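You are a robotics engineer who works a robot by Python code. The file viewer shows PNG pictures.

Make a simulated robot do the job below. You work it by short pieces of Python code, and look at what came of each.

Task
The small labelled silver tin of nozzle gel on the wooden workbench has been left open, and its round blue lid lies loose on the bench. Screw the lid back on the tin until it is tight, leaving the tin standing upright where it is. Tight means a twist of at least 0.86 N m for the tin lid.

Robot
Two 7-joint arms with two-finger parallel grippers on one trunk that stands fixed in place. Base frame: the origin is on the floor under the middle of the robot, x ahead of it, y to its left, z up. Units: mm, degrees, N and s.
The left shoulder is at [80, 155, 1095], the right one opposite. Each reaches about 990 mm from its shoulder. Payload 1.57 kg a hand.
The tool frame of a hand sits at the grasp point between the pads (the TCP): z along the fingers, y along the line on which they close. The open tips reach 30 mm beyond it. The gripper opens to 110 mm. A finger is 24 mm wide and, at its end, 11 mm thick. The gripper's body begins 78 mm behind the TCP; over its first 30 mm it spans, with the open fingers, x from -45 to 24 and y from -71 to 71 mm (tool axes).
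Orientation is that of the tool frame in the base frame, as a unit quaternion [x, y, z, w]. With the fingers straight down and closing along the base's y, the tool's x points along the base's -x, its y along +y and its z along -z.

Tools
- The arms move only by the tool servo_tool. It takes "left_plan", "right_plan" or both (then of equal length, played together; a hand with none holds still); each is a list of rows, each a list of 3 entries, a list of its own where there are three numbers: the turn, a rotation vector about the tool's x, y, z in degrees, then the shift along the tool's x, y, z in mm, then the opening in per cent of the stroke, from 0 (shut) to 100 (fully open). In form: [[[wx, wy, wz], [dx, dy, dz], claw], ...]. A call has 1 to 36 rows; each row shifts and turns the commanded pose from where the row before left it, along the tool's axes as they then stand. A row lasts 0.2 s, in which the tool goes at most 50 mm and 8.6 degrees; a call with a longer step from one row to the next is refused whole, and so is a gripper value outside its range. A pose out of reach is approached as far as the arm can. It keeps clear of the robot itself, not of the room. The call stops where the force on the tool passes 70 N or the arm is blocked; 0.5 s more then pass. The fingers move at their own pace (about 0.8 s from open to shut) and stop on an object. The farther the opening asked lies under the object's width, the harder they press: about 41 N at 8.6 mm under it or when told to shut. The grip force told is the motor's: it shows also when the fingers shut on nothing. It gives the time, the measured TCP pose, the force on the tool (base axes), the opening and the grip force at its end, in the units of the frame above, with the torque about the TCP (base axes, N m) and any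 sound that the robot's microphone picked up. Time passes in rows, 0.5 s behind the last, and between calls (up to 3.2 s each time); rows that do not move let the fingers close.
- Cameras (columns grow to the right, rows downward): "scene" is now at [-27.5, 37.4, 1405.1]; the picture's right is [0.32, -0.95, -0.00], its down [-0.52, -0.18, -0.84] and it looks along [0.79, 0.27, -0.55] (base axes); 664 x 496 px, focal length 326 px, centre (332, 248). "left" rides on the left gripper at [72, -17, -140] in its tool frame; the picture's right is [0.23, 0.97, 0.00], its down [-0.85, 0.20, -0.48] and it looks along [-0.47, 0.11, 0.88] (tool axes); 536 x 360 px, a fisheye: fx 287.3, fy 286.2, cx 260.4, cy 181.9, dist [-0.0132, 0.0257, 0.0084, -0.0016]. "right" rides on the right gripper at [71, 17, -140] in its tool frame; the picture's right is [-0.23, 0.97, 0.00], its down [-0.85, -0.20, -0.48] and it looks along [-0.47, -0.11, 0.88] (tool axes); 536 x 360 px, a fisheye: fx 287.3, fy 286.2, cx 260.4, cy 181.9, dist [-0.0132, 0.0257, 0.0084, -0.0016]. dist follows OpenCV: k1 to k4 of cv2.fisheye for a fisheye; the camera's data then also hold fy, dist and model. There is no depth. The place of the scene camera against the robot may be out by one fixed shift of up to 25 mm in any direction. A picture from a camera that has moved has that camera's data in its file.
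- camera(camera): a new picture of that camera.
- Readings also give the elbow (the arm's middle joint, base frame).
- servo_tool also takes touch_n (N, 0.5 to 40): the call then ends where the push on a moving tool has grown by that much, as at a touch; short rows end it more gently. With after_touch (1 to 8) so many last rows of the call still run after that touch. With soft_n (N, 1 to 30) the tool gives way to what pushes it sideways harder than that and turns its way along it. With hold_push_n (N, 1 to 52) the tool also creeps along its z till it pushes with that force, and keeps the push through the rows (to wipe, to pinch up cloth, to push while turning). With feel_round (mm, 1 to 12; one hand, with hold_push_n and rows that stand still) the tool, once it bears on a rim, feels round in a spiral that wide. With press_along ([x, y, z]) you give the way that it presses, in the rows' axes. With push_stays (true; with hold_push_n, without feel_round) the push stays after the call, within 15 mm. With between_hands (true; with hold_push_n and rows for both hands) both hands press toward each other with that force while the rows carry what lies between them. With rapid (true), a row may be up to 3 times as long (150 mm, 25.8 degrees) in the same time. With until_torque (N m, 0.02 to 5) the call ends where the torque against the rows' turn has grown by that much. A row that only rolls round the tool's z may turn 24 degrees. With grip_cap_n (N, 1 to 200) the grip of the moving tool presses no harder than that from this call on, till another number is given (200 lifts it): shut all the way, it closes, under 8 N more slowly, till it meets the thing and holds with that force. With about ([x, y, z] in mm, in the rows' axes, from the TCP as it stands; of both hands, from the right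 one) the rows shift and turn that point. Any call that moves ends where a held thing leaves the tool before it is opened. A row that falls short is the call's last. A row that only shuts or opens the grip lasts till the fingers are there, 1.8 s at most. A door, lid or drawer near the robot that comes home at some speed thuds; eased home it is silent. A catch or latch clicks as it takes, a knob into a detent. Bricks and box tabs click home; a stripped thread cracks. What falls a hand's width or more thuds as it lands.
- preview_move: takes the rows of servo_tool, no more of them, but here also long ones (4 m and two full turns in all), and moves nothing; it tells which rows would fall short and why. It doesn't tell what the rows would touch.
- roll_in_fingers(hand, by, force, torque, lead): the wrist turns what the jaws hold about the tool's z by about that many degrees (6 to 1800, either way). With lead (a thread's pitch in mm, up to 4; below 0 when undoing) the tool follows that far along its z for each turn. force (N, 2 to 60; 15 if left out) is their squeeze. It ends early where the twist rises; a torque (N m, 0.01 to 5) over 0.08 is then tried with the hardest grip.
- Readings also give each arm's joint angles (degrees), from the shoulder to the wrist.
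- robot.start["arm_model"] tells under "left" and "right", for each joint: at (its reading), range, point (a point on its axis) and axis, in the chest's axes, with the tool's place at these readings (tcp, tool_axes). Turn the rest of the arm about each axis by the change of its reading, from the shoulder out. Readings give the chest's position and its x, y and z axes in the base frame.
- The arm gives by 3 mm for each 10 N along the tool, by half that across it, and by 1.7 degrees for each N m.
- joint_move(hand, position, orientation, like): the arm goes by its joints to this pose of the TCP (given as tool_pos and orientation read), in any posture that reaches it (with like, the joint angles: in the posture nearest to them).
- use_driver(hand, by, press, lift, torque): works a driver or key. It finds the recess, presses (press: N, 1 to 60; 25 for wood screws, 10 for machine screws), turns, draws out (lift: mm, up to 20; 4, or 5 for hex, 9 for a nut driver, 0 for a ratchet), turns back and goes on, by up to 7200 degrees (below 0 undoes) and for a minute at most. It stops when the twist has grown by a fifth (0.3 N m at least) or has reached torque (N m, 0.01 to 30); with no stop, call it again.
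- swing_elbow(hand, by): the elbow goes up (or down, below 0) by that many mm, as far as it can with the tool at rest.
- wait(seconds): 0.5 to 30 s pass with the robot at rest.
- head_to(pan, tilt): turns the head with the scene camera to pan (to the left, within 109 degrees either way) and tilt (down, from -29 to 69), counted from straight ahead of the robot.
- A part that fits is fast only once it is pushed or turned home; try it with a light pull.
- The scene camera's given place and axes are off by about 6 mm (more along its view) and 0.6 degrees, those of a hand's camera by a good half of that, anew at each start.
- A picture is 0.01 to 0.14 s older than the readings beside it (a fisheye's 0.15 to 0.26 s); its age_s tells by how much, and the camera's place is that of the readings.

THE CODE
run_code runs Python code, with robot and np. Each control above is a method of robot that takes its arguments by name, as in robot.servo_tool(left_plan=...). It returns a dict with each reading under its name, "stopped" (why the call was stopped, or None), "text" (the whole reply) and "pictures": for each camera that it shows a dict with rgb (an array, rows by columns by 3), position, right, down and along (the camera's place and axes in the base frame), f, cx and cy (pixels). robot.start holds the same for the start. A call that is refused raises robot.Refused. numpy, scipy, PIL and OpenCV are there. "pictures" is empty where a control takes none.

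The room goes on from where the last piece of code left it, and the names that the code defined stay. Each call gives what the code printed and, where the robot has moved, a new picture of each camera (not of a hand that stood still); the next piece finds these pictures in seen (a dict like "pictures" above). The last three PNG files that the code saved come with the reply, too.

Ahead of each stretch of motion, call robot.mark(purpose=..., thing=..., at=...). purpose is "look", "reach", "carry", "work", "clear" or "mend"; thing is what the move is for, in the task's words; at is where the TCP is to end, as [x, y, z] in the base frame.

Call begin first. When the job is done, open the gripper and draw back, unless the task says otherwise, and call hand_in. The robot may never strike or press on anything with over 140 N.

Request:
begin()

```text
The code runs in /workdir/runs/start0.
time_s: 0.0
left_tool_pos: [434.9, 272.2, 1186.9]
left_orientation: [-0.001, 1.0, 0.0, -0.001]
left_force: [0.3, 0.1, 0.0]
left_wrist_torque: [0.02, 0.04, 0.0]
left_finger_gap: 109.9
left_grasp_force: 0.0
left_joint angles: [5.0, -4.3, -4.7, 107.7, -9.7, 75.1, -7.3]
left_elbow: [87.4, 221.1, 1479.8]
right_tool_pos: [575.5, -174.1, 1239.7]
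right_orientation: [0.0, 1.0, 0.0, 0.0]
right_force: [0.6, 0.3, -0.6]
right_wrist_torque: [0.03, 0.03, 0.01]
right_finger_gap: 110.0
right_grasp_force: 0.0
right_joint angles: [-5.2, 15.9, -0.2, 77.1, -9.1, 87.8, 5.4]
right_elbow: [225.5, -201.4, 1460.0]
chest position: [81.8, -0.4, 1094.5]
chest axes: [[1.0, -0.0002, -0.0026], [0.0002, 1.0, -0.0002], [0.0026, 0.0002, 1.0]]
head pan, tilt: [18.8, 33.0]
at 0 s; pictures: scene, right, left
```

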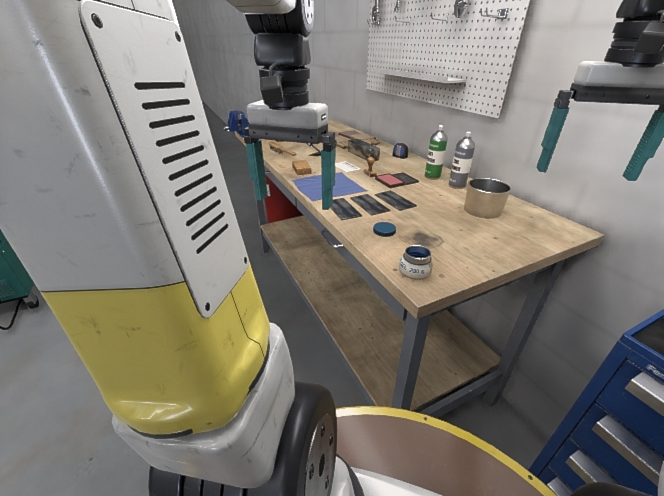

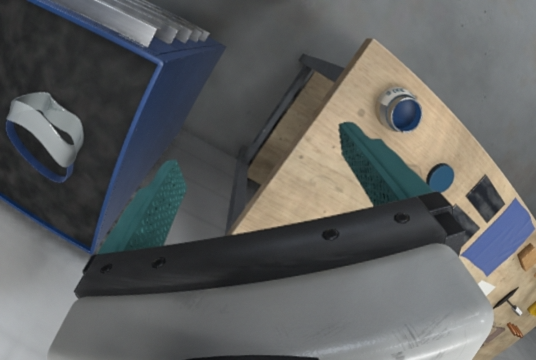

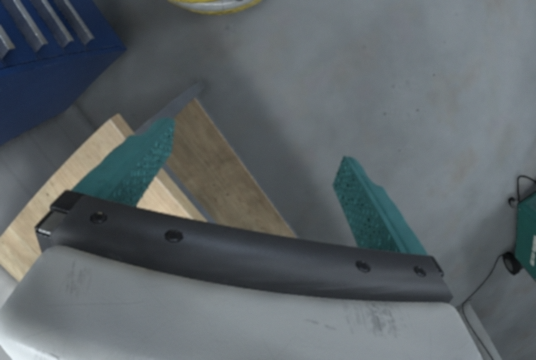

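```python
import cv2, json
from PIL import Image
from scipy.spatial.transform import Rotation as Rot
S=robot.start
print(S.keys())
for k,p in S['pictures'].items():
    print(k,{a:b for a,b in p.items() if a!='rgb'})
print(S['arm_model'])
def crop(p,box,s,name):
    im=Image.fromarray(np.asarray(p['rgb']).astype(np.uint8)).crop(box)
    im=im.resize((im.width*s,im.height*s),Image.BICUBIC); im.save(name)
crop(S['pictures']['scene'],(350,200,470,320),8,'a.png')
crop(S['pictures']['right'],(360,70,480,210),8,'b.png')
```

```text
dict_keys(['stopped', 'text', 'time_s', 'left_tool_pos', 'left_orientation', 'left_force', 'left_wrist_torque', 'left_finger_gap', 'left_grasp_force', 'left_joint angles', 'left_elbow', 'right_tool_pos', 'right_orientation', 'right_force', 'right_wrist_torque', 'right_finger_gap', 'right_grasp_force', 'right_joint angles', 'right_elbow', 'chest position', 'chest axes', 'head pan, tilt', 'pictures', 'arm_model'])
scene {'position': array([ -27.5,   37.4, 1405.1]), 'right': array([ 3.225e-01, -9.466e-01, -7.000e-04]), 'down': array([-0.5179, -0.1758, -0.8372]), 'along': array([ 0.7923,  0.2703, -0.5469]), 'f': 326.0, 'cx': 332.0, 'cy': 248.0, 'age_s': 0.044}
right {'position': array([ 504.9, -158.4, 1379.1]), 'right': array([ 2.282e-01,  9.736e-01, -3.000e-04]), 'down': array([ 0.8552, -0.2002,  0.4781]), 'along': array([ 0.4654, -0.1093, -0.8783]), 'f': 287.3, 'cx': 260.4, 'cy': 181.9, 'fy': 286.2, 'dist': array([-0.0132,  0.0257,  0.0084, -0.0016]), 'model': 'fisheye', 'age_s': 0.235}
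left {'position': array([ 363.7,  255.5, 1327.5]), 'right': array([-2.270e-01,  9.739e-01, -5.000e-04]), 'down': array([0.8555, 0.1996, 0.4777]), 'along': array([ 0.4653,  0.108 , -0.8785]), 'f': 287.3, 'cx': 260.4, 'cy': 181.9, 'fy': 286.2, 'dist': array([-0.0132,  0.0257,  0.0084, -0.0016]), 'model': 'fisheye', 'age_s': 0.244}
{'left': {'at': [4.98, -4.28, -4.73, 107.73, -9.7, 75.09, -7.34], 'range': [[-129.0, 129.0], [-84.0, 118.0], [-147.0, 147.0], [2.0, 147.0], [-164.0, 164.0], [-115.0, 115.0], [-172.0, 172.0]], 'point': [[-2.5, 130.9, -147.7], [-2.9, 154.8, 0.4], [-11.9, 172.7, 116.3], [4.8, 221.4, 388.7], [120.3, 242.8, 397.2], [347.3, 271.9, 337.4], [347.6, 271.9, 267.4]], 'axis': [[-0.0026, 0.1591, 0.9872], [-0.0864, 0.9835, -0.1587], [0.0769, -0.1523, -0.9853], [-0.168, 0.9722, -0.1634], [-0.9595, -0.1232, 0.2533], [-0.1275, 0.9918, -0.0004], [-0.0042, -0.0001, 1.0]], 'slides': [False, False, False, False, False, False, False], 'tcp': [348.3, 271.9, 94.4], 'tool_axes': [[-1.0, 0.0003, -0.0042], [0.0003, 1.0, 0.0001], [0.0042, 0.0001, -1.0]]}, 'right': {'at': [-5.16, 15.9, -0.22, 77.07, -9.09, 87.76, 5.37], 'range': [[-129.0, 129.0], [-84.0, 118.0], [-147.0, 147.0], [2.0, 147.0], [-164.0, 164.0], [-115.0, 115.0], [-172.0, 172.0]], 'point': [[-2.5, -131.3, -147.8], [-2.9, -155.2, 0.3], [28.9, -170.4, 112.6], [140.1, -201.0, 364.7], [252.7, -196.5, 398.8], [488.0, -174.5, 390.6], [488.3, -174.4, 320.6]], 'axis': [[0.0026, 0.1595, -0.9872], [-0.0904, 0.9832, 0.1586], [0.2703, -0.1291, 0.9541], [-0.0868, 0.9837, 0.1576], [0.995, 0.0933, -0.0348], [-0.0934, 0.9956, -0.0002], [0.0043, 0.0002, -1.0]], 'slides': [False, False, False, False, False, False, False], 'tcp': [489.1, -174.4, 147.6], 'tool_axes': [[-1.0, 0.0002, -0.0043], [0.0002, 1.0, 0.0002], [0.0043, 0.0002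, -1.0]]}}
at 0 s; pictures: a.png, b.png
```

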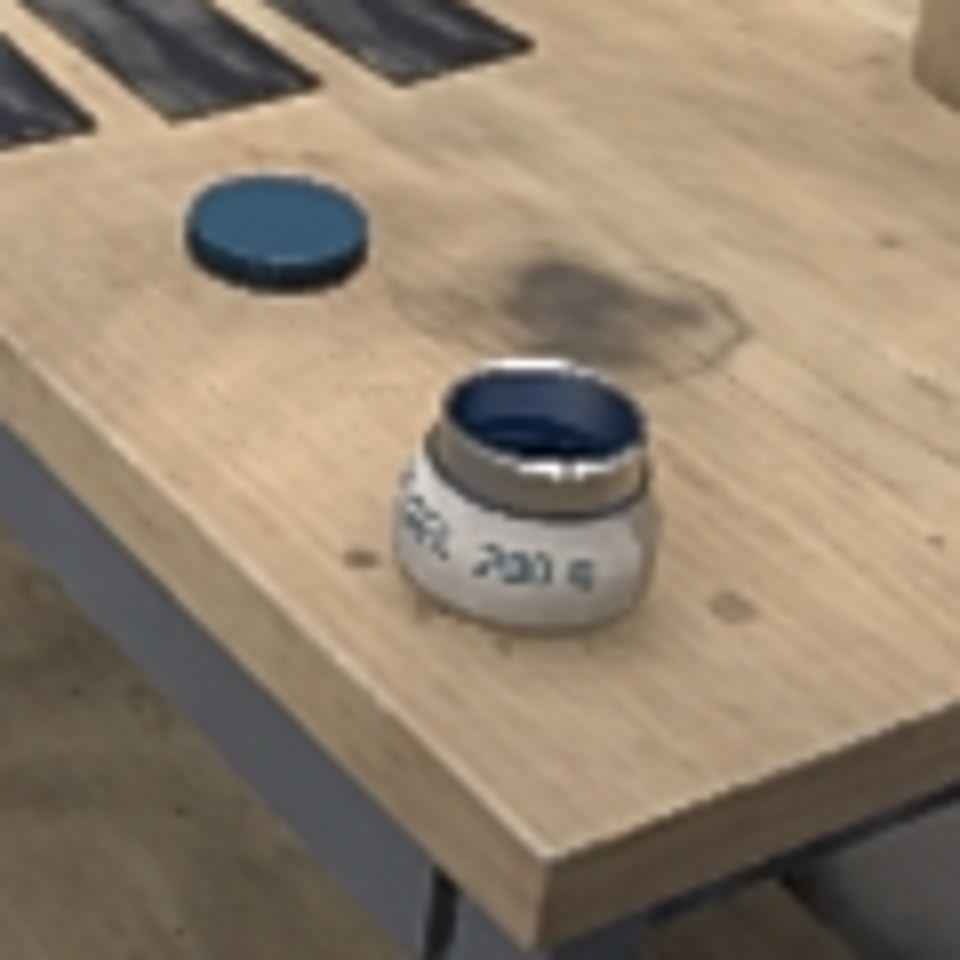

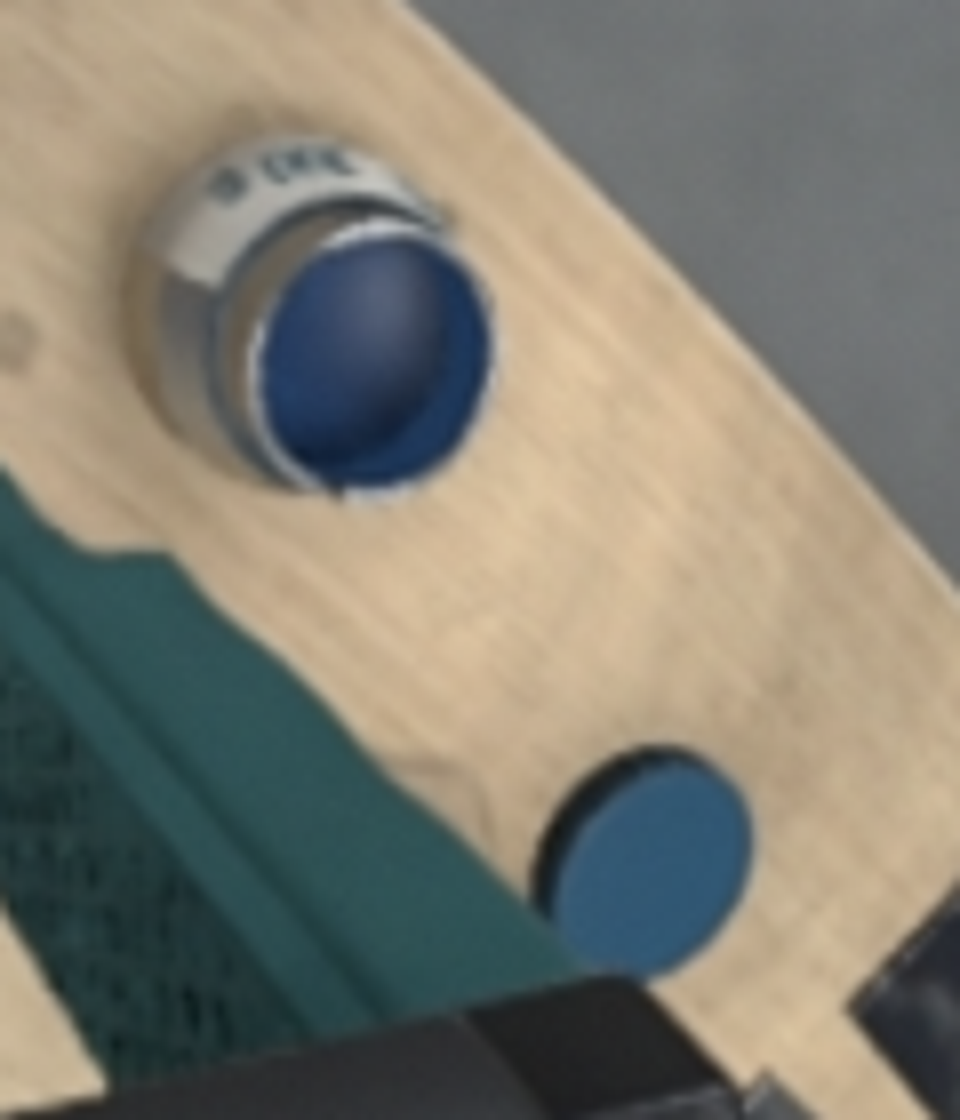

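```python
def ray(p,u,v):
    if p.get('model')=='fisheye':
        K=np.array([[p['f'],0,p['cx']],[0,p['fy'],p['cy']],[0,0,1.]])
        x,y=cv2.fisheye.undistortPoints(np.array([[[u,v]]],float),K,np.array(p['dist'],float).reshape(4,1))[0,0]
    else:
        x,y=(u-p['cx'])/p['f'],(v-p['cy'])/p['f']
    d=x*np.array(p['right'])+y*np.array(p['down'])+np.array(p['along'])
    return np.array(p['position'],float),d/np.linalg.norm(d)
def proj(p,X):
    X=np.atleast_2d(X).astype(float)-np.array(p['position'])
    c=np.stack([X@np.array(p['right']),X@np.array(p['down']),X@np.array(p['along'])],1)
    if p.get('model')=='fisheye':
        r=np.hypot(c[:,0],c[:,1]); th=np.arctan2(r,c[:,2]); k=p['dist']
        td=th*(1+k[0]*th**2+k[1]*th**4+k[2]*th**6+k[3]*th**8)
        return np.stack([p['cx']+p['f']*td*c[:,0]/r,p['cy']+p['fy']*td*c[:,1]/r],1)
    return np.stack([p['cx']+p['f']*c[:,0]/c[:,2],p['cy']+p['f']*c[:,1]/c[:,2]],1)
def tri(rs):
    A=np.zeros((3,3));b=np.zeros(3)
    for o,d in rs:
        M=np.eye(3)-np.outer(d,d);A+=M;b+=M@o
    X=np.linalg.solve(A,b)
    return X,[np.linalg.norm(np.cross(X-o,d)) for o,d in rs]
def onz(p,u,v,z):
    o,d=ray(p,u,v);return o+d*(z-o[2])/d[2]
np.set_printoptions(precision=2,suppress=True)
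s0=S['pictures']['scene'];r0=S['pictures']['right'];l0=S['pictures']['left']
A=lambda x,y:(350+x/8-.5,200+y/8-.5)
B=lambda x,y:(360+x/8-.5,70+y/8-.5)
print('tin top',tri([ray(s0,*A(545,415)),ray(r0,*B(372,360))]))
print('lid top',tri([ray(s0,*A(277,220)),ray(r0,*B(652,868))]))
print('knot',tri([ray(s0,*A(733,605)),ray(r0,*B(12,342))]))
print('corner',tri([ray(s0,*A(543,860)),ray(r0,372,38),ray(l0,119,113)]))
crop(r0,(280,20,536,300),4,'b.png')
crop(l0,(0,60,300,300),4,'c.png')
crop(s0,(220,100,620,420),3,'a.png')
```

```text
tin top (array([658.94,  50.16, 964.89]), [np.float64(3.6122308875147873), np.float64(3.6122308875148135)])
lid top (array([830.21, 161.12, 918.48]), [np.float64(5.5420814002281595), np.float64(5.542081400227928)])
knot (array([659.53, -13.19, 909.67]), [np.float64(1.731170484290712), np.float64(1.7311704842907243)])
corner (array([532.38,  34.9 , 889.93]), [np.float64(12.460980821904272), np.float64(4.515668308793352), np.float64(14.552815086982113)])
at 0 s; pictures: b.png, c.png, a.png
```

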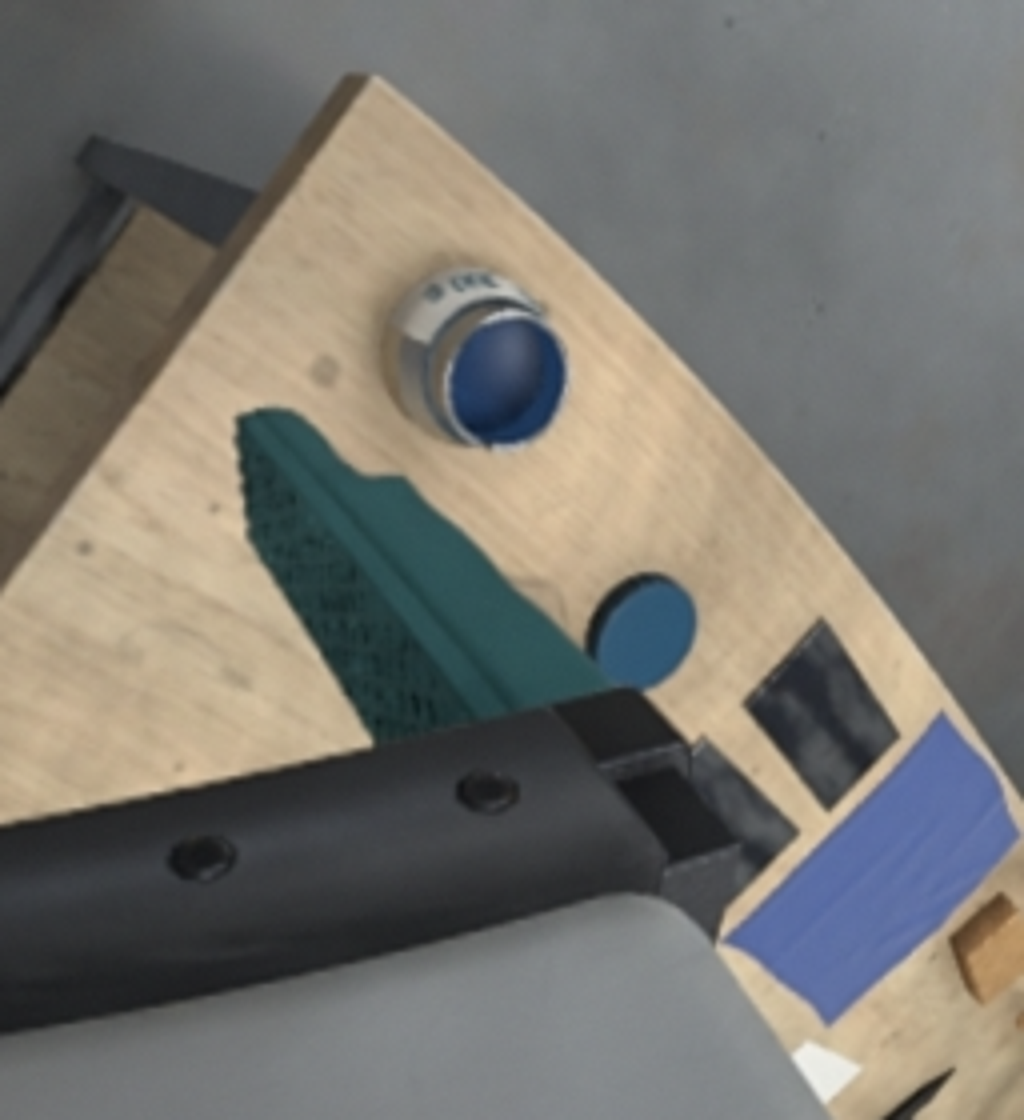

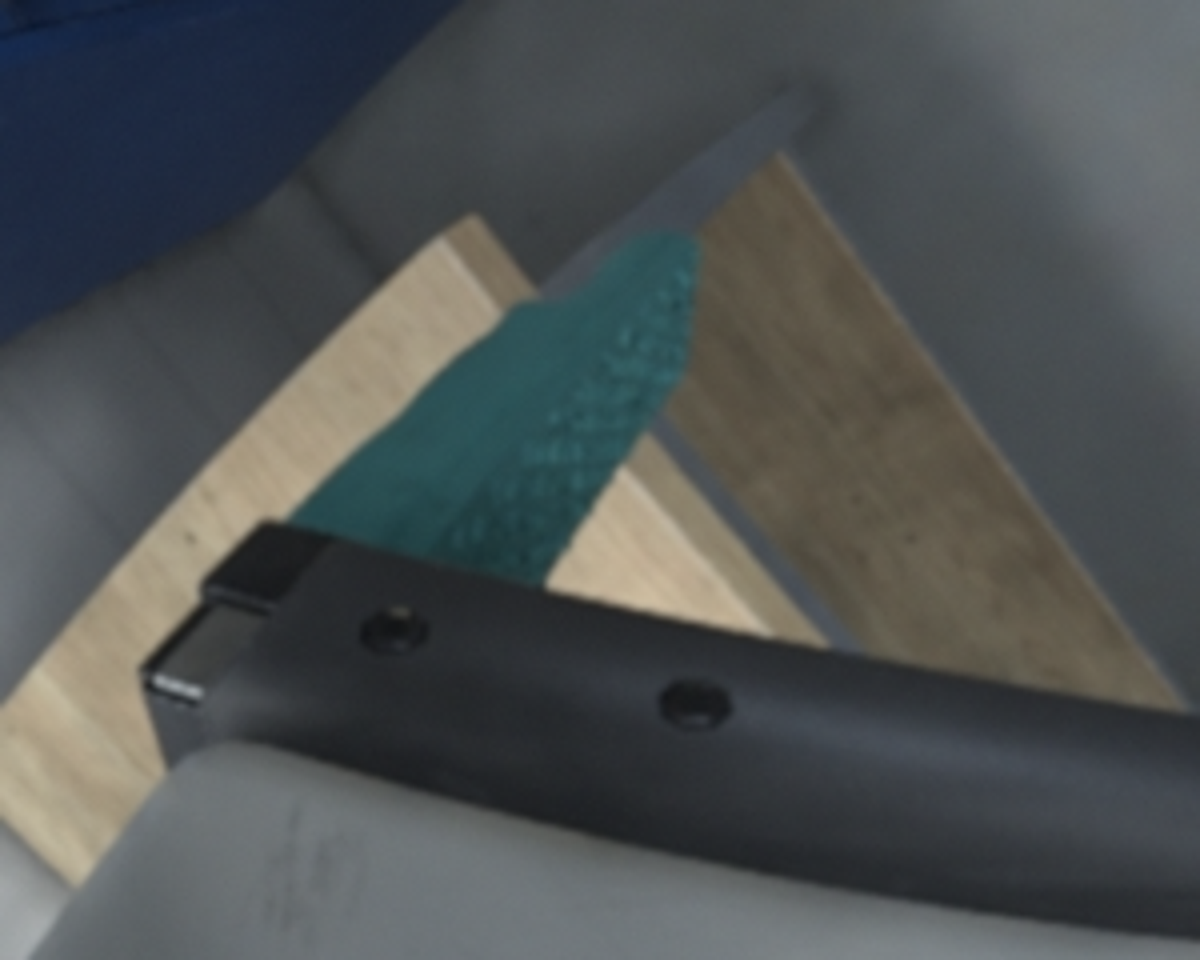

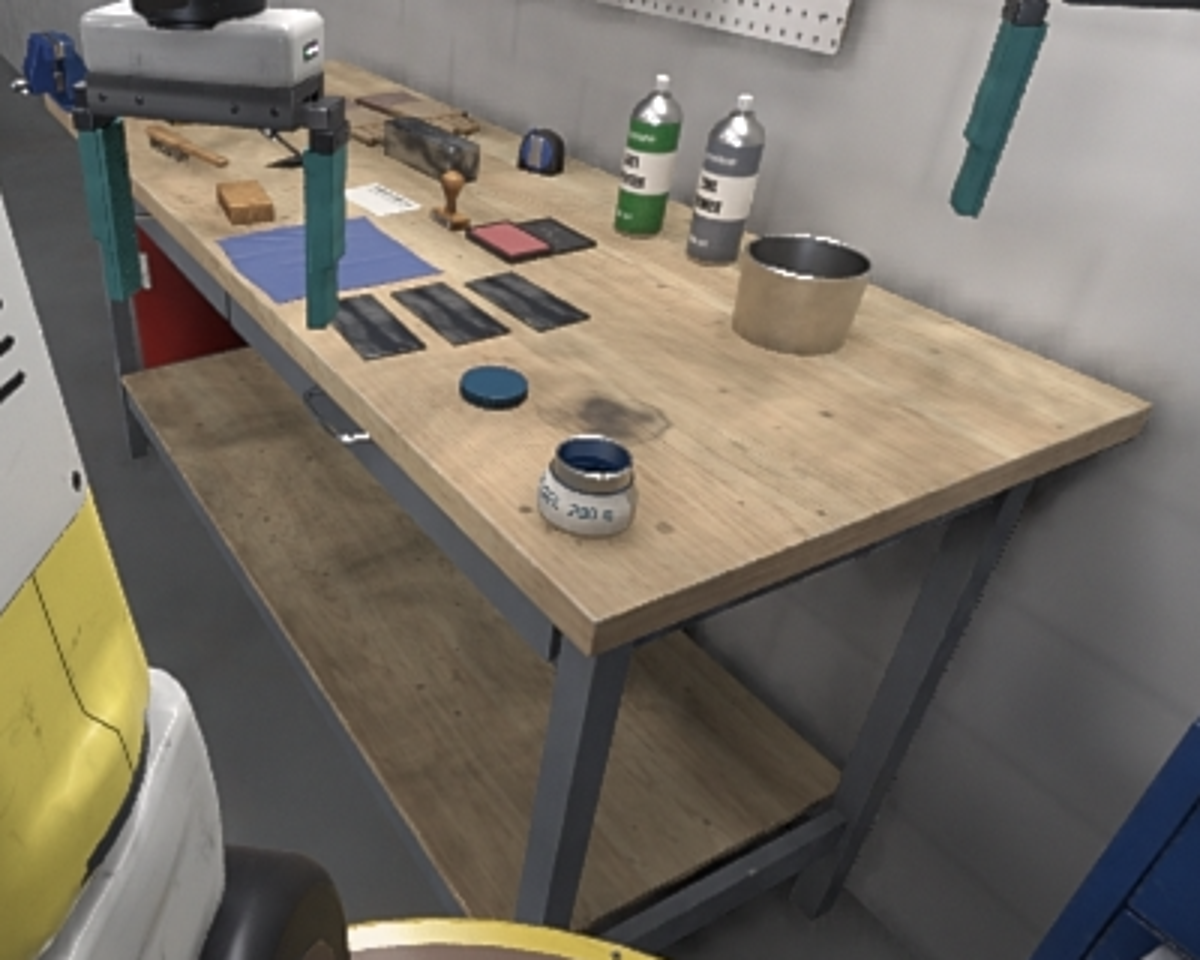

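```python
cr=(280+375/4-.5,20+76/4-.5); cl=(441/4-.5,60+238/4-.5)
print('corner',tri([ray(r0,*cr),ray(l0,*cl)]),tri([ray(r0,*cr),ray(l0,*cl),ray(s0,*A(543,860))]))
print('low corner',tri([ray(r0,280+346/4-.5,20+73/4-.5),ray(l0,473/4-.5,60+211/4-.5)]))
for z in (900,910):
    print(z)
    for n,uv in dict(c=(596,623),far=(1152,404),front=(300,360),pot=(795,345),sheet=(365,359),sheet2=(425,349)).items():
        print(n,onz(s0,220+uv[0]/3-.5,100+uv[1]/3-.5,z))
# sizes
for n,pts,z in (('lid',[(186,225),(368,228),(275,175),(280,265)],918),('neck',[(441,410),(648,425),(545,360),(548,472)],965),('body',[(391,535),(662,535),(540,636)],912)):
    print(n,[onz(s0,*A(*q),z) for q in pts])
for n,pts,z in (('lid',[(552,915),(753,830),(680,755),(620,975)],918),('neck',[(247,380),(497,340),(380,218),(360,502)],965)):
    print(n,[onz(r0,*B(*q),z) for q in pts])
# finger tips seen in scene
for h in ('left','right'):
    P=np.array(S[h+'_tool_pos']);
    print(h,proj(s0,[P+[0,60.5,-30],P+[0,-60.5,-30]]))
crop(s0,(230,110,350,230),8,'a.png');crop(s0,(520,80,664,200),7,'b.png')
```

```text
corner (array([533.83,  30.82, 893.29]), [np.float64(1.200194227476634), np.float64(1.2001942274769468)]) (array([534.04,  30.8 , 899.32]), [np.float64(1.8064146476587661), np.float64(4.024911501152934), np.float64(3.5770551528367394)])
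low corner (array([532.2 ,  29.79, 859.2 ]), [np.float64(1.9857985406743246), np.float64(1.98579854067439)])
900
c [538.67  28.87 900.  ]
far [1040.86 -466.35  900.  ]
front [852.44 380.72 900.  ]
pot [1063.73 -131.75  900.  ]
sheet [877.41 314.3  900.  ]
sheet2 [921.29 258.16 900.  ]
910
c [527.46  29.04 910.  ]
far [1019.71 -456.38  910.  ]
front [835.02 373.92 910.  ]
pot [1042.13 -128.4   910.  ]
sheet [859.5  308.82 910.  ]
sheet2 [902.51 253.79 910.  ]
lid [array([824.26, 197.87, 918.  ]), array([844.05, 132.43, 918.  ]), array([874.08, 173.8 , 918.  ]), array([806.2 , 158.47, 918.  ])]
neck [array([655.36,  83.42, 965.  ]), array([667.22,  23.07, 965.  ]), array([694.34,  56.67, 965.  ]), array([632.36,  48.84, 965.  ])]
body [array([660.22,  93.54, 912.  ]), array([687.94,  11.93, 912.  ]), array([623.32,  42.73, 912.  ])]
lid [array([833.56, 123.67, 918.  ]), array([822.33, 188.36, 918.  ]), array([794.16, 161.15, 918.  ]), array([858.27, 147.88, 918.  ])]
neck [array([656.81,  17.54, 965.  ]), array([657.28,  76.43, 965.  ]), array([627.72,  49.89, 965.  ]), array([687.48,  42.24, 965.  ])]
left [[259.04 201.17]
 [322.68 211.  ]]
right [[534.35 174.77]
 [620.35 183.65]]
at 0 s; pictures: a.png, b.png
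```

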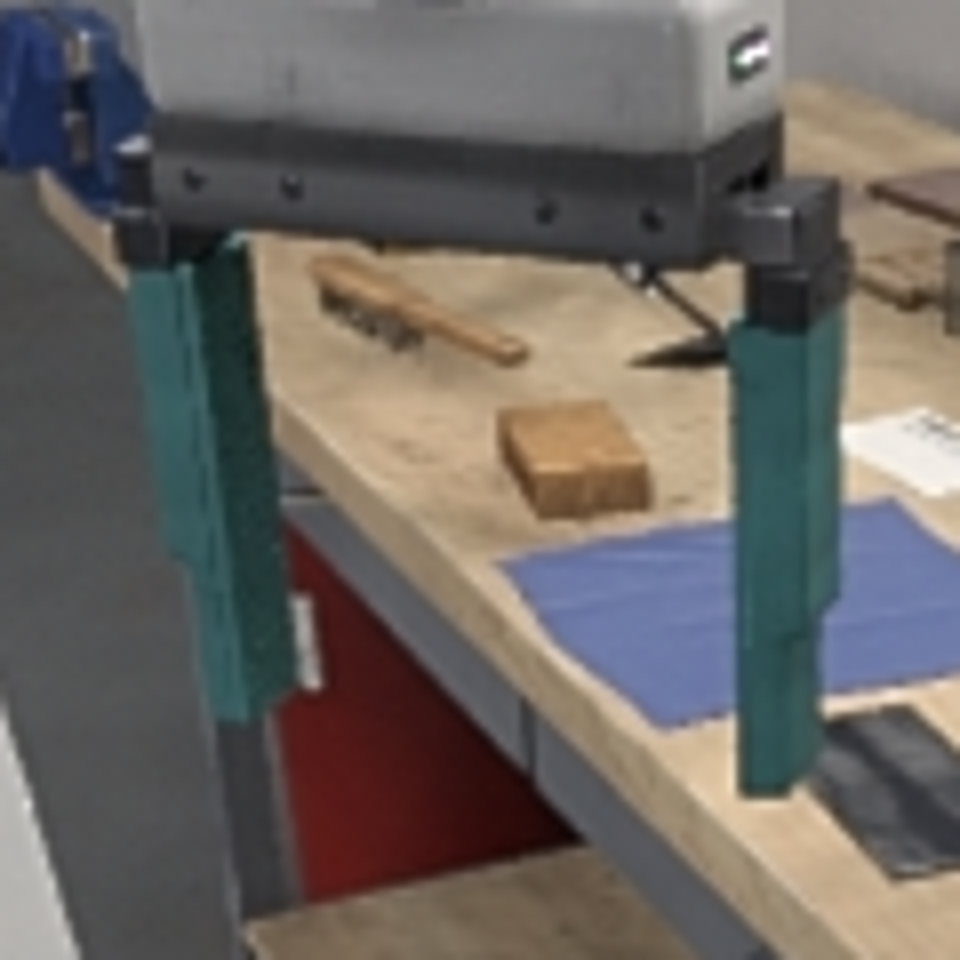

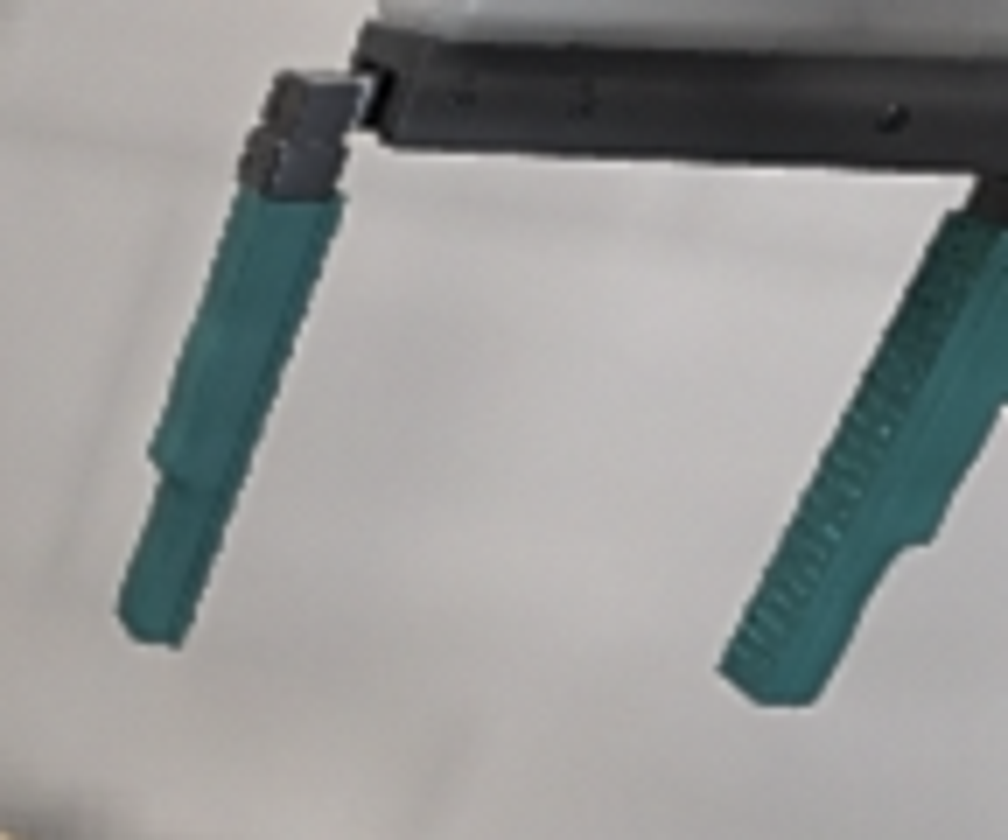

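```python
from scipy.optimize import least_squares
from scipy.spatial.transform import Slerp
PL=np.array(S['left_tool_pos']);PR=np.array(S['right_tool_pos'])
X=np.array([PL+[0,60.5,-30],PL+[0,-60.5,-30],PR+[0,60.5,-30],PR+[0,-60.5,-30]])
U=np.array([[261.4,197.4],[327,206.4],[541.2,169.2],[629.2,177.5]])
def adj(p,x):
    q=dict(p);R=Rot.from_rotvec(np.radians(x[3:6]))
    q['position']=np.array(p['position'])+x[:3]
    for k in('right','down','along'):q[k]=R.apply(p[k])
    return q
pairs=[(A(545,415),B(372,360)),(A(277,220),B(652,868)),(A(733,605),B(12,342)),(A(543,860),cr)]
def res(x):
    q=adj(s0,x);r=list((proj(q,X)-U).ravel()/0.7)+list(x[:3]/15)+list(x[3:]/0.5)
    for a,b in pairs: r.append(tri([ray(q,*a),ray(r0,*b)])[1][0]/2)
    r+=list((proj(q,[533.8,30.8,893.3])[0]-A(543,860))/2)
    return r
f=least_squares(res,np.zeros(6));print(f.x,f.fun)
sadj=f.x;s1=adj(s0,sadj)
for a,b in pairs: print(tri([ray(s1,*a),ray(r0,*b)]))
AM=S['arm_model'];CP=np.array(S['chest position']);CA=np.array(S['chest axes']).T
def fk(h,q):
    m=AM[h];R=np.eye(3);t=np.zeros(3);pts=[]
    for i in range(7):
        p=np.array(m['point'][i]);a=np.array(m['axis'][i]);a=a/np.linalg.norm(a)
        pts.append(CP+CA@(R@p+t))
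        Ri=Rot.from_rotvec(a*np.radians(q[i]-m['at'][i])).as_matrix()
        t=R@(p-Ri@p)+t;R=R@Ri
    return CP+CA@(R@np.array(m['tcp'])+t),CA@R@np.array(m['tool_axes']).T,np.array(pts)
for h in('left','right'):print(fk(h,S[h+'_joint angles'])[:2])
```

```text
[ 3.9  11.27 -3.3  -0.2   0.78 -0.36] [ 0.07 -0.86 -0.66  0.27  0.15 -0.37 -0.55  0.25  0.26  0.75 -0.22 -0.4
  1.56 -0.71  1.1   0.78  0.55  0.81  1.44 -0.13]
(array([664.4 ,  56.88, 948.25]), [np.float64(2.205579946037572), np.float64(2.2055799460374836)])
(array([840.99, 169.83, 898.91]), [np.float64(1.5574069236543269), np.float64(1.5574069236542547)])
(array([665.42,  -8.07, 890.86]), [np.float64(1.0919466902604809), np.float64(1.0919466902604718)])
(array([535.9 ,  35.16, 887.64]), [np.float64(1.6276819447476005), np.float64(1.6276819447475883)])
(array([ 430.48,  271.45, 1188.26]), array([[-1., -0.,  0.],
       [-0.,  1.,  0.],
       [-0.,  0., -1.]]))
(array([ 570.97, -174.42, 1240.76]), array([[-1., -0.,  0.],
       [-0.,  1., -0.],
       [-0., -0., -1.]]))
at 0 s; pictures: none, as the robot has not moved
```

```python
last=S
def pose(h,r=None):
    r=r or last
    return np.array(r[h+'_tool_pos'],float),Rot.from_quat(r[h+'_orientation'])
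DOWN=Rot.from_quat([0,1,0,0])
Rz=lambda a:Rot.from_euler('z',a,degrees=True)
Ry=lambda a:Rot.from_euler('y',a,degrees=True)
def sideR(az,th):
    z=np.array([np.cos(np.radians(az))*np.cos(np.radians(th)),np.sin(np.radians(az))*np.cos(np.radians(th)),-np.sin(np.radians(th))])
    x=np.array([0,0,1.])-z*z[2];x/=np.linalg.norm(x)
    return Rot.from_matrix(np.stack([x,np.cross(z,x),z],1))
def rows_from(P,Rs,G):
    out=[]
    for i in range(1,len(P)):
        w=(Rs[i-1].inv()*Rs[i]).as_rotvec(degrees=True);d=Rs[i-1].inv().apply(P[i]-P[i-1])
        out.append([[float(a) for a in w],[float(a) for a in d],float(G[i])])
    return out
def ease(n,a=0.2):
    t=(np.arange(n)+.5)/n;v=np.minimum(1,np.minimum(t,1-t)/a);s=np.r_[0,np.cumsum(v)];return s/s[-1]
def bez(C,s):
    C=[np.array(c,float) for c in C];t=np.linspace(0,1,400)[:,None];Q=[c[None]+0*t for c in C]
    while len(Q)>1:Q=[(1-t)*Q[i]+t*Q[i+1] for i in range(len(Q)-1)]
    Q=Q[0];L=np.r_[0,np.cumsum(np.linalg.norm(np.diff(Q,axis=0),axis=1))]
    if L[-1]<1e-9:return np.repeat(Q[:1],len(s),0)
    return np.stack([np.interp(s*L[-1],L,Q[:,k]) for k in range(3)],1)
def path(h,P1,R1,n,g0,g1=None,via=(),start=None):
    P0,R0=start or pose(h);s=ease(n);g1=g0 if g1 is None else g1
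    P=bez([P0,*via,P1],s);Rs=Slerp([0,1],Rot.concatenate([R0,R1]))(np.clip(s,0,1))
    return rows_from(P,Rs,g0+(g1-g0)*s)
for tilt in (0,4,6,8,10):
    RL=Rz(150)*DOWN*Ry(tilt)
    print(tilt,RL.apply([0,0,1]))
    rows=path('left',np.array([841,170,891])-RL.apply([0,0,30]),RL,30,100,via=[[800,170,1100]])
    print(robot.preview_move(left_plan=rows)['text'])
RR=sideR(48,19)
rows=path('right',np.array([664,57,912])-RR.apply([0,0,12]),RR,30,100,via=[[540,-90,1000]])
print(np.degrees((pose('right')[1].inv()*RR).magnitude()))
r=robot.preview_move(right_plan=rows);print(r)
```

```text
0 [ 0.  0. -1.]
left hand would fall short: row 25, 26, 29 (row 25: the arm is stretched; short by 20.0 mm and 6.0 degrees; no clear posture reaches the last pose from here; it does with the tool turned by [8.0, -29.0, 0.0] degrees about the base axes)
4 [ 0.06 -0.03 -1.  ]
every row is in reach
6 [ 0.09 -0.05 -0.99]
every row is in reach
8 [ 0.12 -0.07 -0.99]
every row is in reach
10 [ 0.15 -0.09 -0.98]
every row is in reach
141.3251730735102
{'stopped': None, 'text': 'every row is in reach', 'every row is in reach': '', 'pictures': {}}
at 0 s; pictures: scene
```

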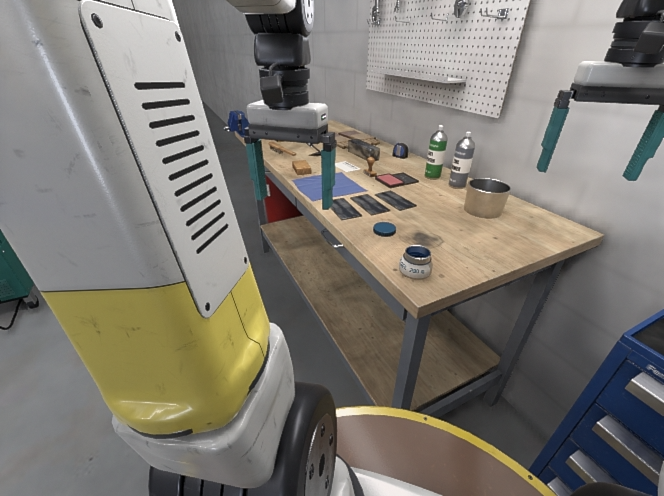

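```python
print('cabinet',tri([ray(r0,163,62),ray(s1,620,337)]))
def track(h,q,P,Rs):
    q=np.array(q,float);out=[];rg=np.array(AM[h]['range'])
    for p,R in zip(P,Rs):
        q0=q.copy()
        def f(q):
            a,b,_=fk(h,q)
            return np.r_[a+[4.4,.5,-1.2]-p,5*(R.inv()*Rot.from_matrix(b)).as_rotvec(degrees=True),0.05*(q-q0)]
        r=least_squares(f,np.clip(q,rg[:,0]+.1,rg[:,1]-.1),bounds=(rg[:,0],rg[:,1]));q=r.x;out.append((q,np.linalg.norm(r.fun[:6])))
    return out
for az in (48,60):
    RR=sideR(az,19);P0,R0=pose('right');s=ease(16)
    P=bez([P0,[540,-90,1000],np.array([664,57,912])-RR.apply([0,0,12])],s);Rs=Slerp([0,1],Rot.concatenate([R0,RR]))(s)
    o=track('right',S['right_joint angles'],P,Rs)
    for q,e in o[::4]:print(az,q,round(e,2),fk('right',q)[2][[3,5]].ravel())
RL=Rz(150)*DOWN*Ry(7);P0,R0=pose('left')
P=bez([P0,[800,170,1100],np.array([841,170,891])-RL.apply([0,0,30])],s);Rs=Slerp([0,1],Rot.concatenate([R0,RL]))(s)
o=track('left',S['left_joint angles'],P,Rs)
for q,e in o[::4]:print(q,round(e,2),fk('left',q)[2][[3,5]].ravel())
P=bez([P[-1],[800,170,1050],[664,57,970]],s)
o=track('left',o[-1][0],P,[RL]*len(P))
for q,e in o[::4]:print(q,round(e,2),fk('left',q)[2][[3,5]].ravel())
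```

```text
cabinet (array([ 497.94, -304.58,  956.58]), [np.float64(0.8071921546424581), np.float64(0.8071921546423192)])
48 [-5.18 15.95 -0.21 77.01 -9.08 87.88  5.37] 0.0 [ 223.09 -201.25 1458.78  571.04 -174.65 1483.9 ]
48 [-0.86 17.48 -2.17 87.27  7.33 79.26 18.5 ] 0.01 [ 233.39 -212.54 1452.91  579.4  -212.26 1401.1 ]
48 [  6.67  23.28  -1.68 106.6   40.    58.46  25.8 ] 0.01 [ 267.84 -233.55 1431.81  556.08 -246.14 1233.92]
48 [ 12.28  37.57   7.69 120.17  94.35  44.25   7.27] 0.03 [ 343.22 -253.06 1370.45  513.54 -197.77 1069.89]
48 [  6.66  48.9   10.59 121.2  132.96  51.4   -4.47] 0.0 [ 397.99 -221.93 1316.43  498.25 -122.63  996.29]
60 [-5.18 15.95 -0.21 77.01 -9.08 87.88  5.37] 0.0 [ 223.09 -201.25 1458.78  571.04 -174.65 1483.9 ]
60 [-1.19 18.53 -1.96 85.75  6.18 81.29 17.75] 0.01 [ 240.   -210.92 1450.24  586.48 -207.78 1401.78]
60 [  5.89  25.97  -1.73 101.56  35.28  64.38  26.92] 0.01 [ 284.06 -231.19 1422.74  580.45 -243.02 1237.22]
60 [ 12.51  39.97   6.94 112.34  76.35  48.95  19.41] 0.02 [ 354.46 -255.26 1358.38  552.4  -211.61 1073.23]
60 [ 11.9   50.59  12.85 113.69 109.16  47.46   8.29] 0.0 [ 400.49 -248.98 1302.63  539.01 -152.27  996.27]
[  5.02  -4.14  -4.71 107.55  -9.72  75.33  -7.22] 0.0 [  88.62  221.15 1483.11  431.01  271.72 1431.1 ]
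[ 2.41  9.17 -4.47 96.66 -6.92 73.56 23.35] 0.01 [ 179.13  222.24 1469.88  521.83  254.13 1406.4 ]
[ -3.64  31.53 -10.53  74.07   0.63  72.73  69.41] 0.01 [ 316.27  196.55 1406.6   660.11  224.9  1347.75]
[ -5.13  56.36 -17.55  45.74  10.56  74.43 114.85] 0.02 [ 425.42  164.86 1282.25  772.54  196.16 1250.26]
[ -3.76  70.21 -21.04  32.01  15.07  73.02 143.31] 0.0 [ 460.2   159.07 1194.31  807.75  186.14 1163.16]
[ -3.76  70.22 -21.04  32.01  15.07  73.02 143.31] 0.0 [ 460.2   159.07 1194.3   807.75  186.14 1163.16]
[ -6.5   62.41 -21.59  41.81  14.47  71.47 142.82] 0.01 [ 442.36  151.4  1247.15  788.72  180.97 1206.47]
[-14.26  49.17 -22.87  64.19  12.9   63.27 144.03] 0.01 [ 392.7   127.48 1331.74  730.64  146.47 1242.7 ]
[-22.16  41.62 -23.71  82.68  11.76  53.04 147.61] 0.01 [ 350.42  104.69 1376.13  668.39   99.43 1229.98]
[-26.41  39.32 -23.88  91.3   11.54  47.12 150.2 ] 0.0 [ 332.84   91.83 1389.66  633.92   71.31 1212.39]
at 0 s; pictures: none, as the robot has not moved
```

```python
AZ=42;dh=np.array([np.cos(np.radians(AZ)),np.sin(np.radians(AZ)),0])
RR=sideR(AZ,19);RL=Rz(150)*DOWN*Ry(7)
pR=np.array([664,57,950])-105*dh;pL=np.array([824,171,985.])
rl=path('left',pL,RL,24,100,90,via=[[760,190,1130]])
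rr=path('right',pR,RR,24,100,via=[[555,-60,1040]])
pv=robot.preview_move(left_plan=rl,right_plan=rr)['text'];print(pv)
def show(r):
    global last
    last=r;print(r['text'])
if 'every row' in pv:
    robot.mark(purpose='reach',thing='blue lid (left hand) and tin of nozzle gel (right hand)',at=pL.tolist())
    r=robot.servo_tool(left_plan=rl,right_plan=rr);show(r);print(pL,pR,RL.as_quat(),RR.as_quat())
```

```text
every row is in reach
time_s: 6.1
left_tool_pos: [821.7, 169.4, 985.4]
left_orientation: [0.964, -0.26, 0.058, 0.017]
left_force: [-0.3, 0.4, 0.3]
left_wrist_torque: [0.01, 0.03, 0.0]
left_finger_gap: 99.8
left_grasp_force: 0.0
left_joint angles: [-5.7, 62.7, -21.3, 37.0, 14.1, 75.7, 143.2]
left_elbow: [446.9, 154.7, 1246.5]
right_tool_pos: [586.1, -14.7, 950.2]
right_orientation: [0.76, 0.295, 0.541, -0.208]
right_force: [0.6, -0.4, -0.5]
right_wrist_torque: [0.0, -0.03, 0.04]
right_finger_gap: 110.0
right_grasp_force: 0.1
right_joint angles: [10.9, 38.4, 7.7, 138.4, 136.2, 59.2, -9.0]
right_elbow: [351.3, -246.0, 1369.3]
left joints allow a turn about the tool's z of: [330.0, -30.0]
right joints allow a turn about the tool's z of: [230.0, -200.0]
chest position: [83.3, 1.2, 1093.5]
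chest axes: [[1.0, 0.0, -0.004], [0.0, 1.0, 0.0001], [0.004, -0.0001, 1.0]]
head pan, tilt: [18.8, 33.0]
[824. 171. 985.] [585.97 -13.26 950.  ] [-0.96  0.26 -0.06 -0.02] [ 0.76  0.29  0.54 -0.21]
at 6 s; pictures: scene, right, left
```

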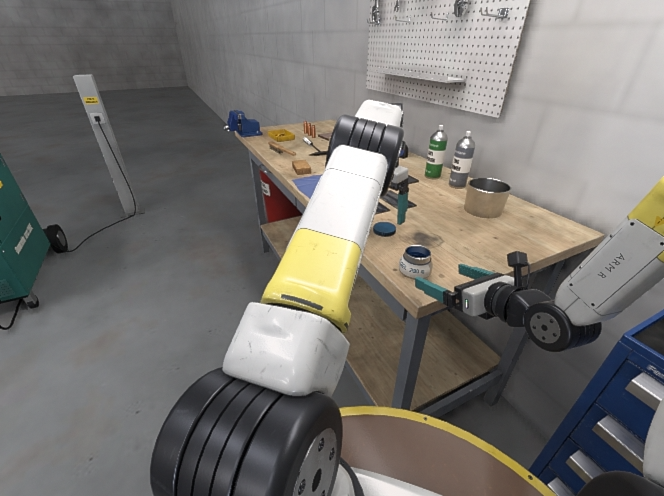

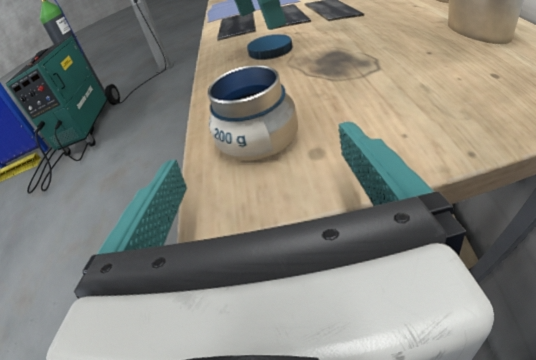

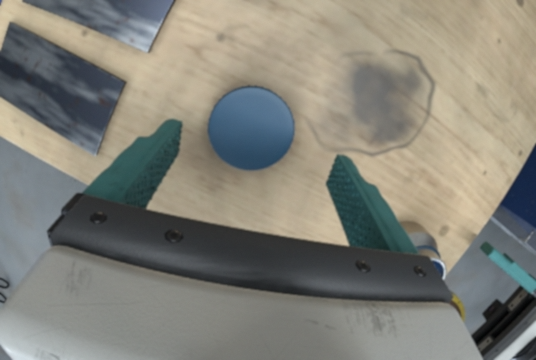

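```python
def snap(c,n=4):
    ps=[robot.camera(camera=c)['pictures'][c] for _ in range(n)]
    p=dict(ps[-1]);p['rgb']=np.mean([np.asarray(q['rgb'],float) for q in ps],0);return p
r1=snap('right');l1=snap('left');sc1=snap('scene');st1=last
for p in (r1,l1,sc1):print({a:b for a,b in p.items() if a in('position','along')})
crop(r1,(190,20,340,180),7,'a.png');crop(l1,(150,60,370,210),5,'b.png');crop(r1,(190,0,400,100),5,'c.png')
```

```text
{'position': array([ 516.3, -100.9, 1064.2]), 'along': array([ 0.43,  0.53, -0.73])}
{'position': array([ 878. ,  155.8, 1132.2]), 'along': array([-0.36,  0.09, -0.93])}
{'position': array([ -25.6,   37. , 1405.1]), 'along': array([ 0.79,  0.27, -0.55])}
at 6 s; pictures: a.png, b.png, c.png
```

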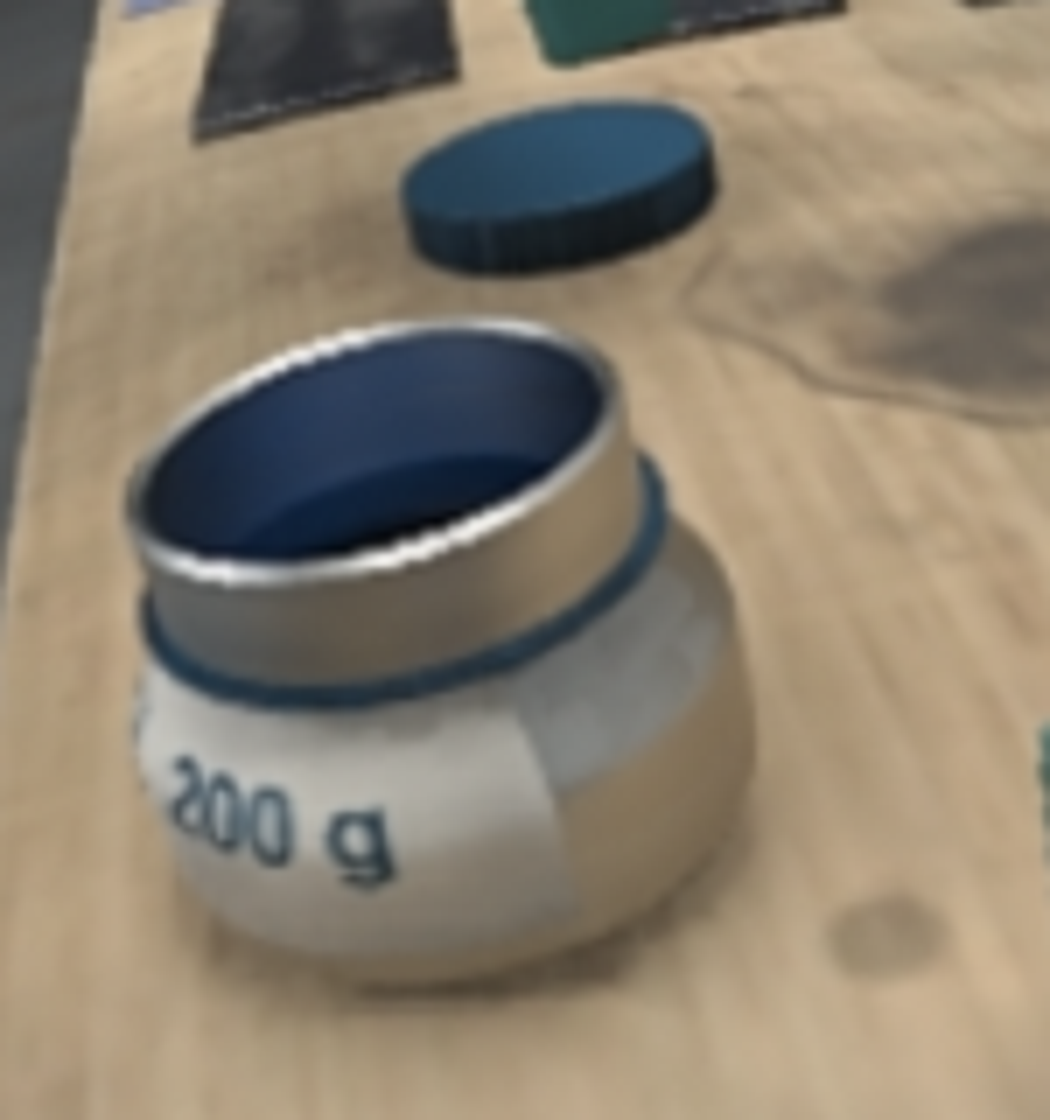

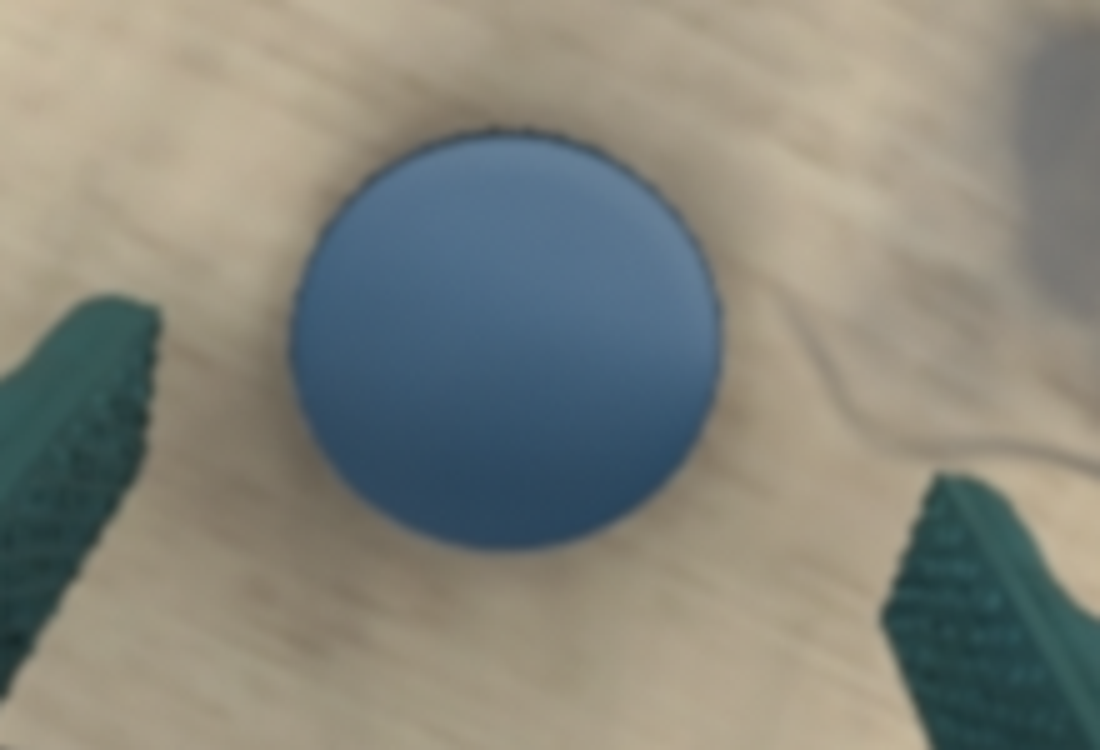

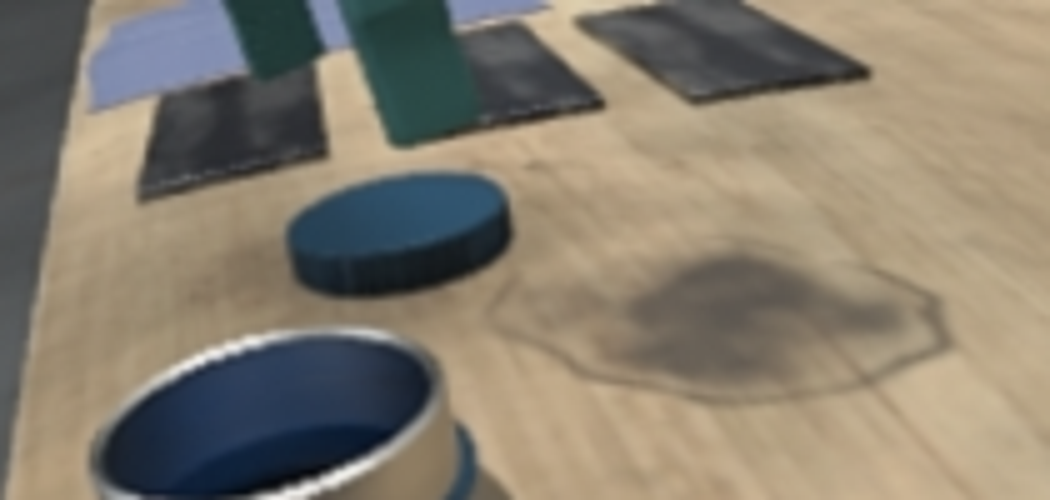

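```python
def overlay(p,box,s,name,curves=(),pts=()):
    im=Image.fromarray(np.asarray(p['rgb']).astype(np.uint8)).crop(box)
    im=np.array(im.resize((im.width*s,im.height*s),Image.BICUBIC))
    T=lambda X:((proj(p,X)+.5-box[:2])*s)
    for c in curves:
        for q in T(c):cv2.circle(im,(int(round(q[0])),int(round(q[1]))),1,(255,0,0),-1)
    if len(pts):
        for q in T(np.array(pts)):cv2.circle(im,(int(round(q[0])),int(round(q[1]))),3,(255,0,255),-1)
    Image.fromarray(im).save(name)
def tips(h,r):
    P,R=pose(h,r);g=r[h+'_finger_gap']/2
    return P+R.apply([[12,-g,30],[-12,-g,30],[12,g,30],[-12,g,30]])
overlay(r1,(150,100,380,220),5,'a.png',pts=tips('right',st1))
overlay(l1,(150,100,380,220),5,'b.png',pts=tips('left',st1))
overlay(l1,(0,0,536,360),2,'c.png',pts=tips('right',st1))
```

```text
at 6 s; pictures: a.png, b.png, c.png
```

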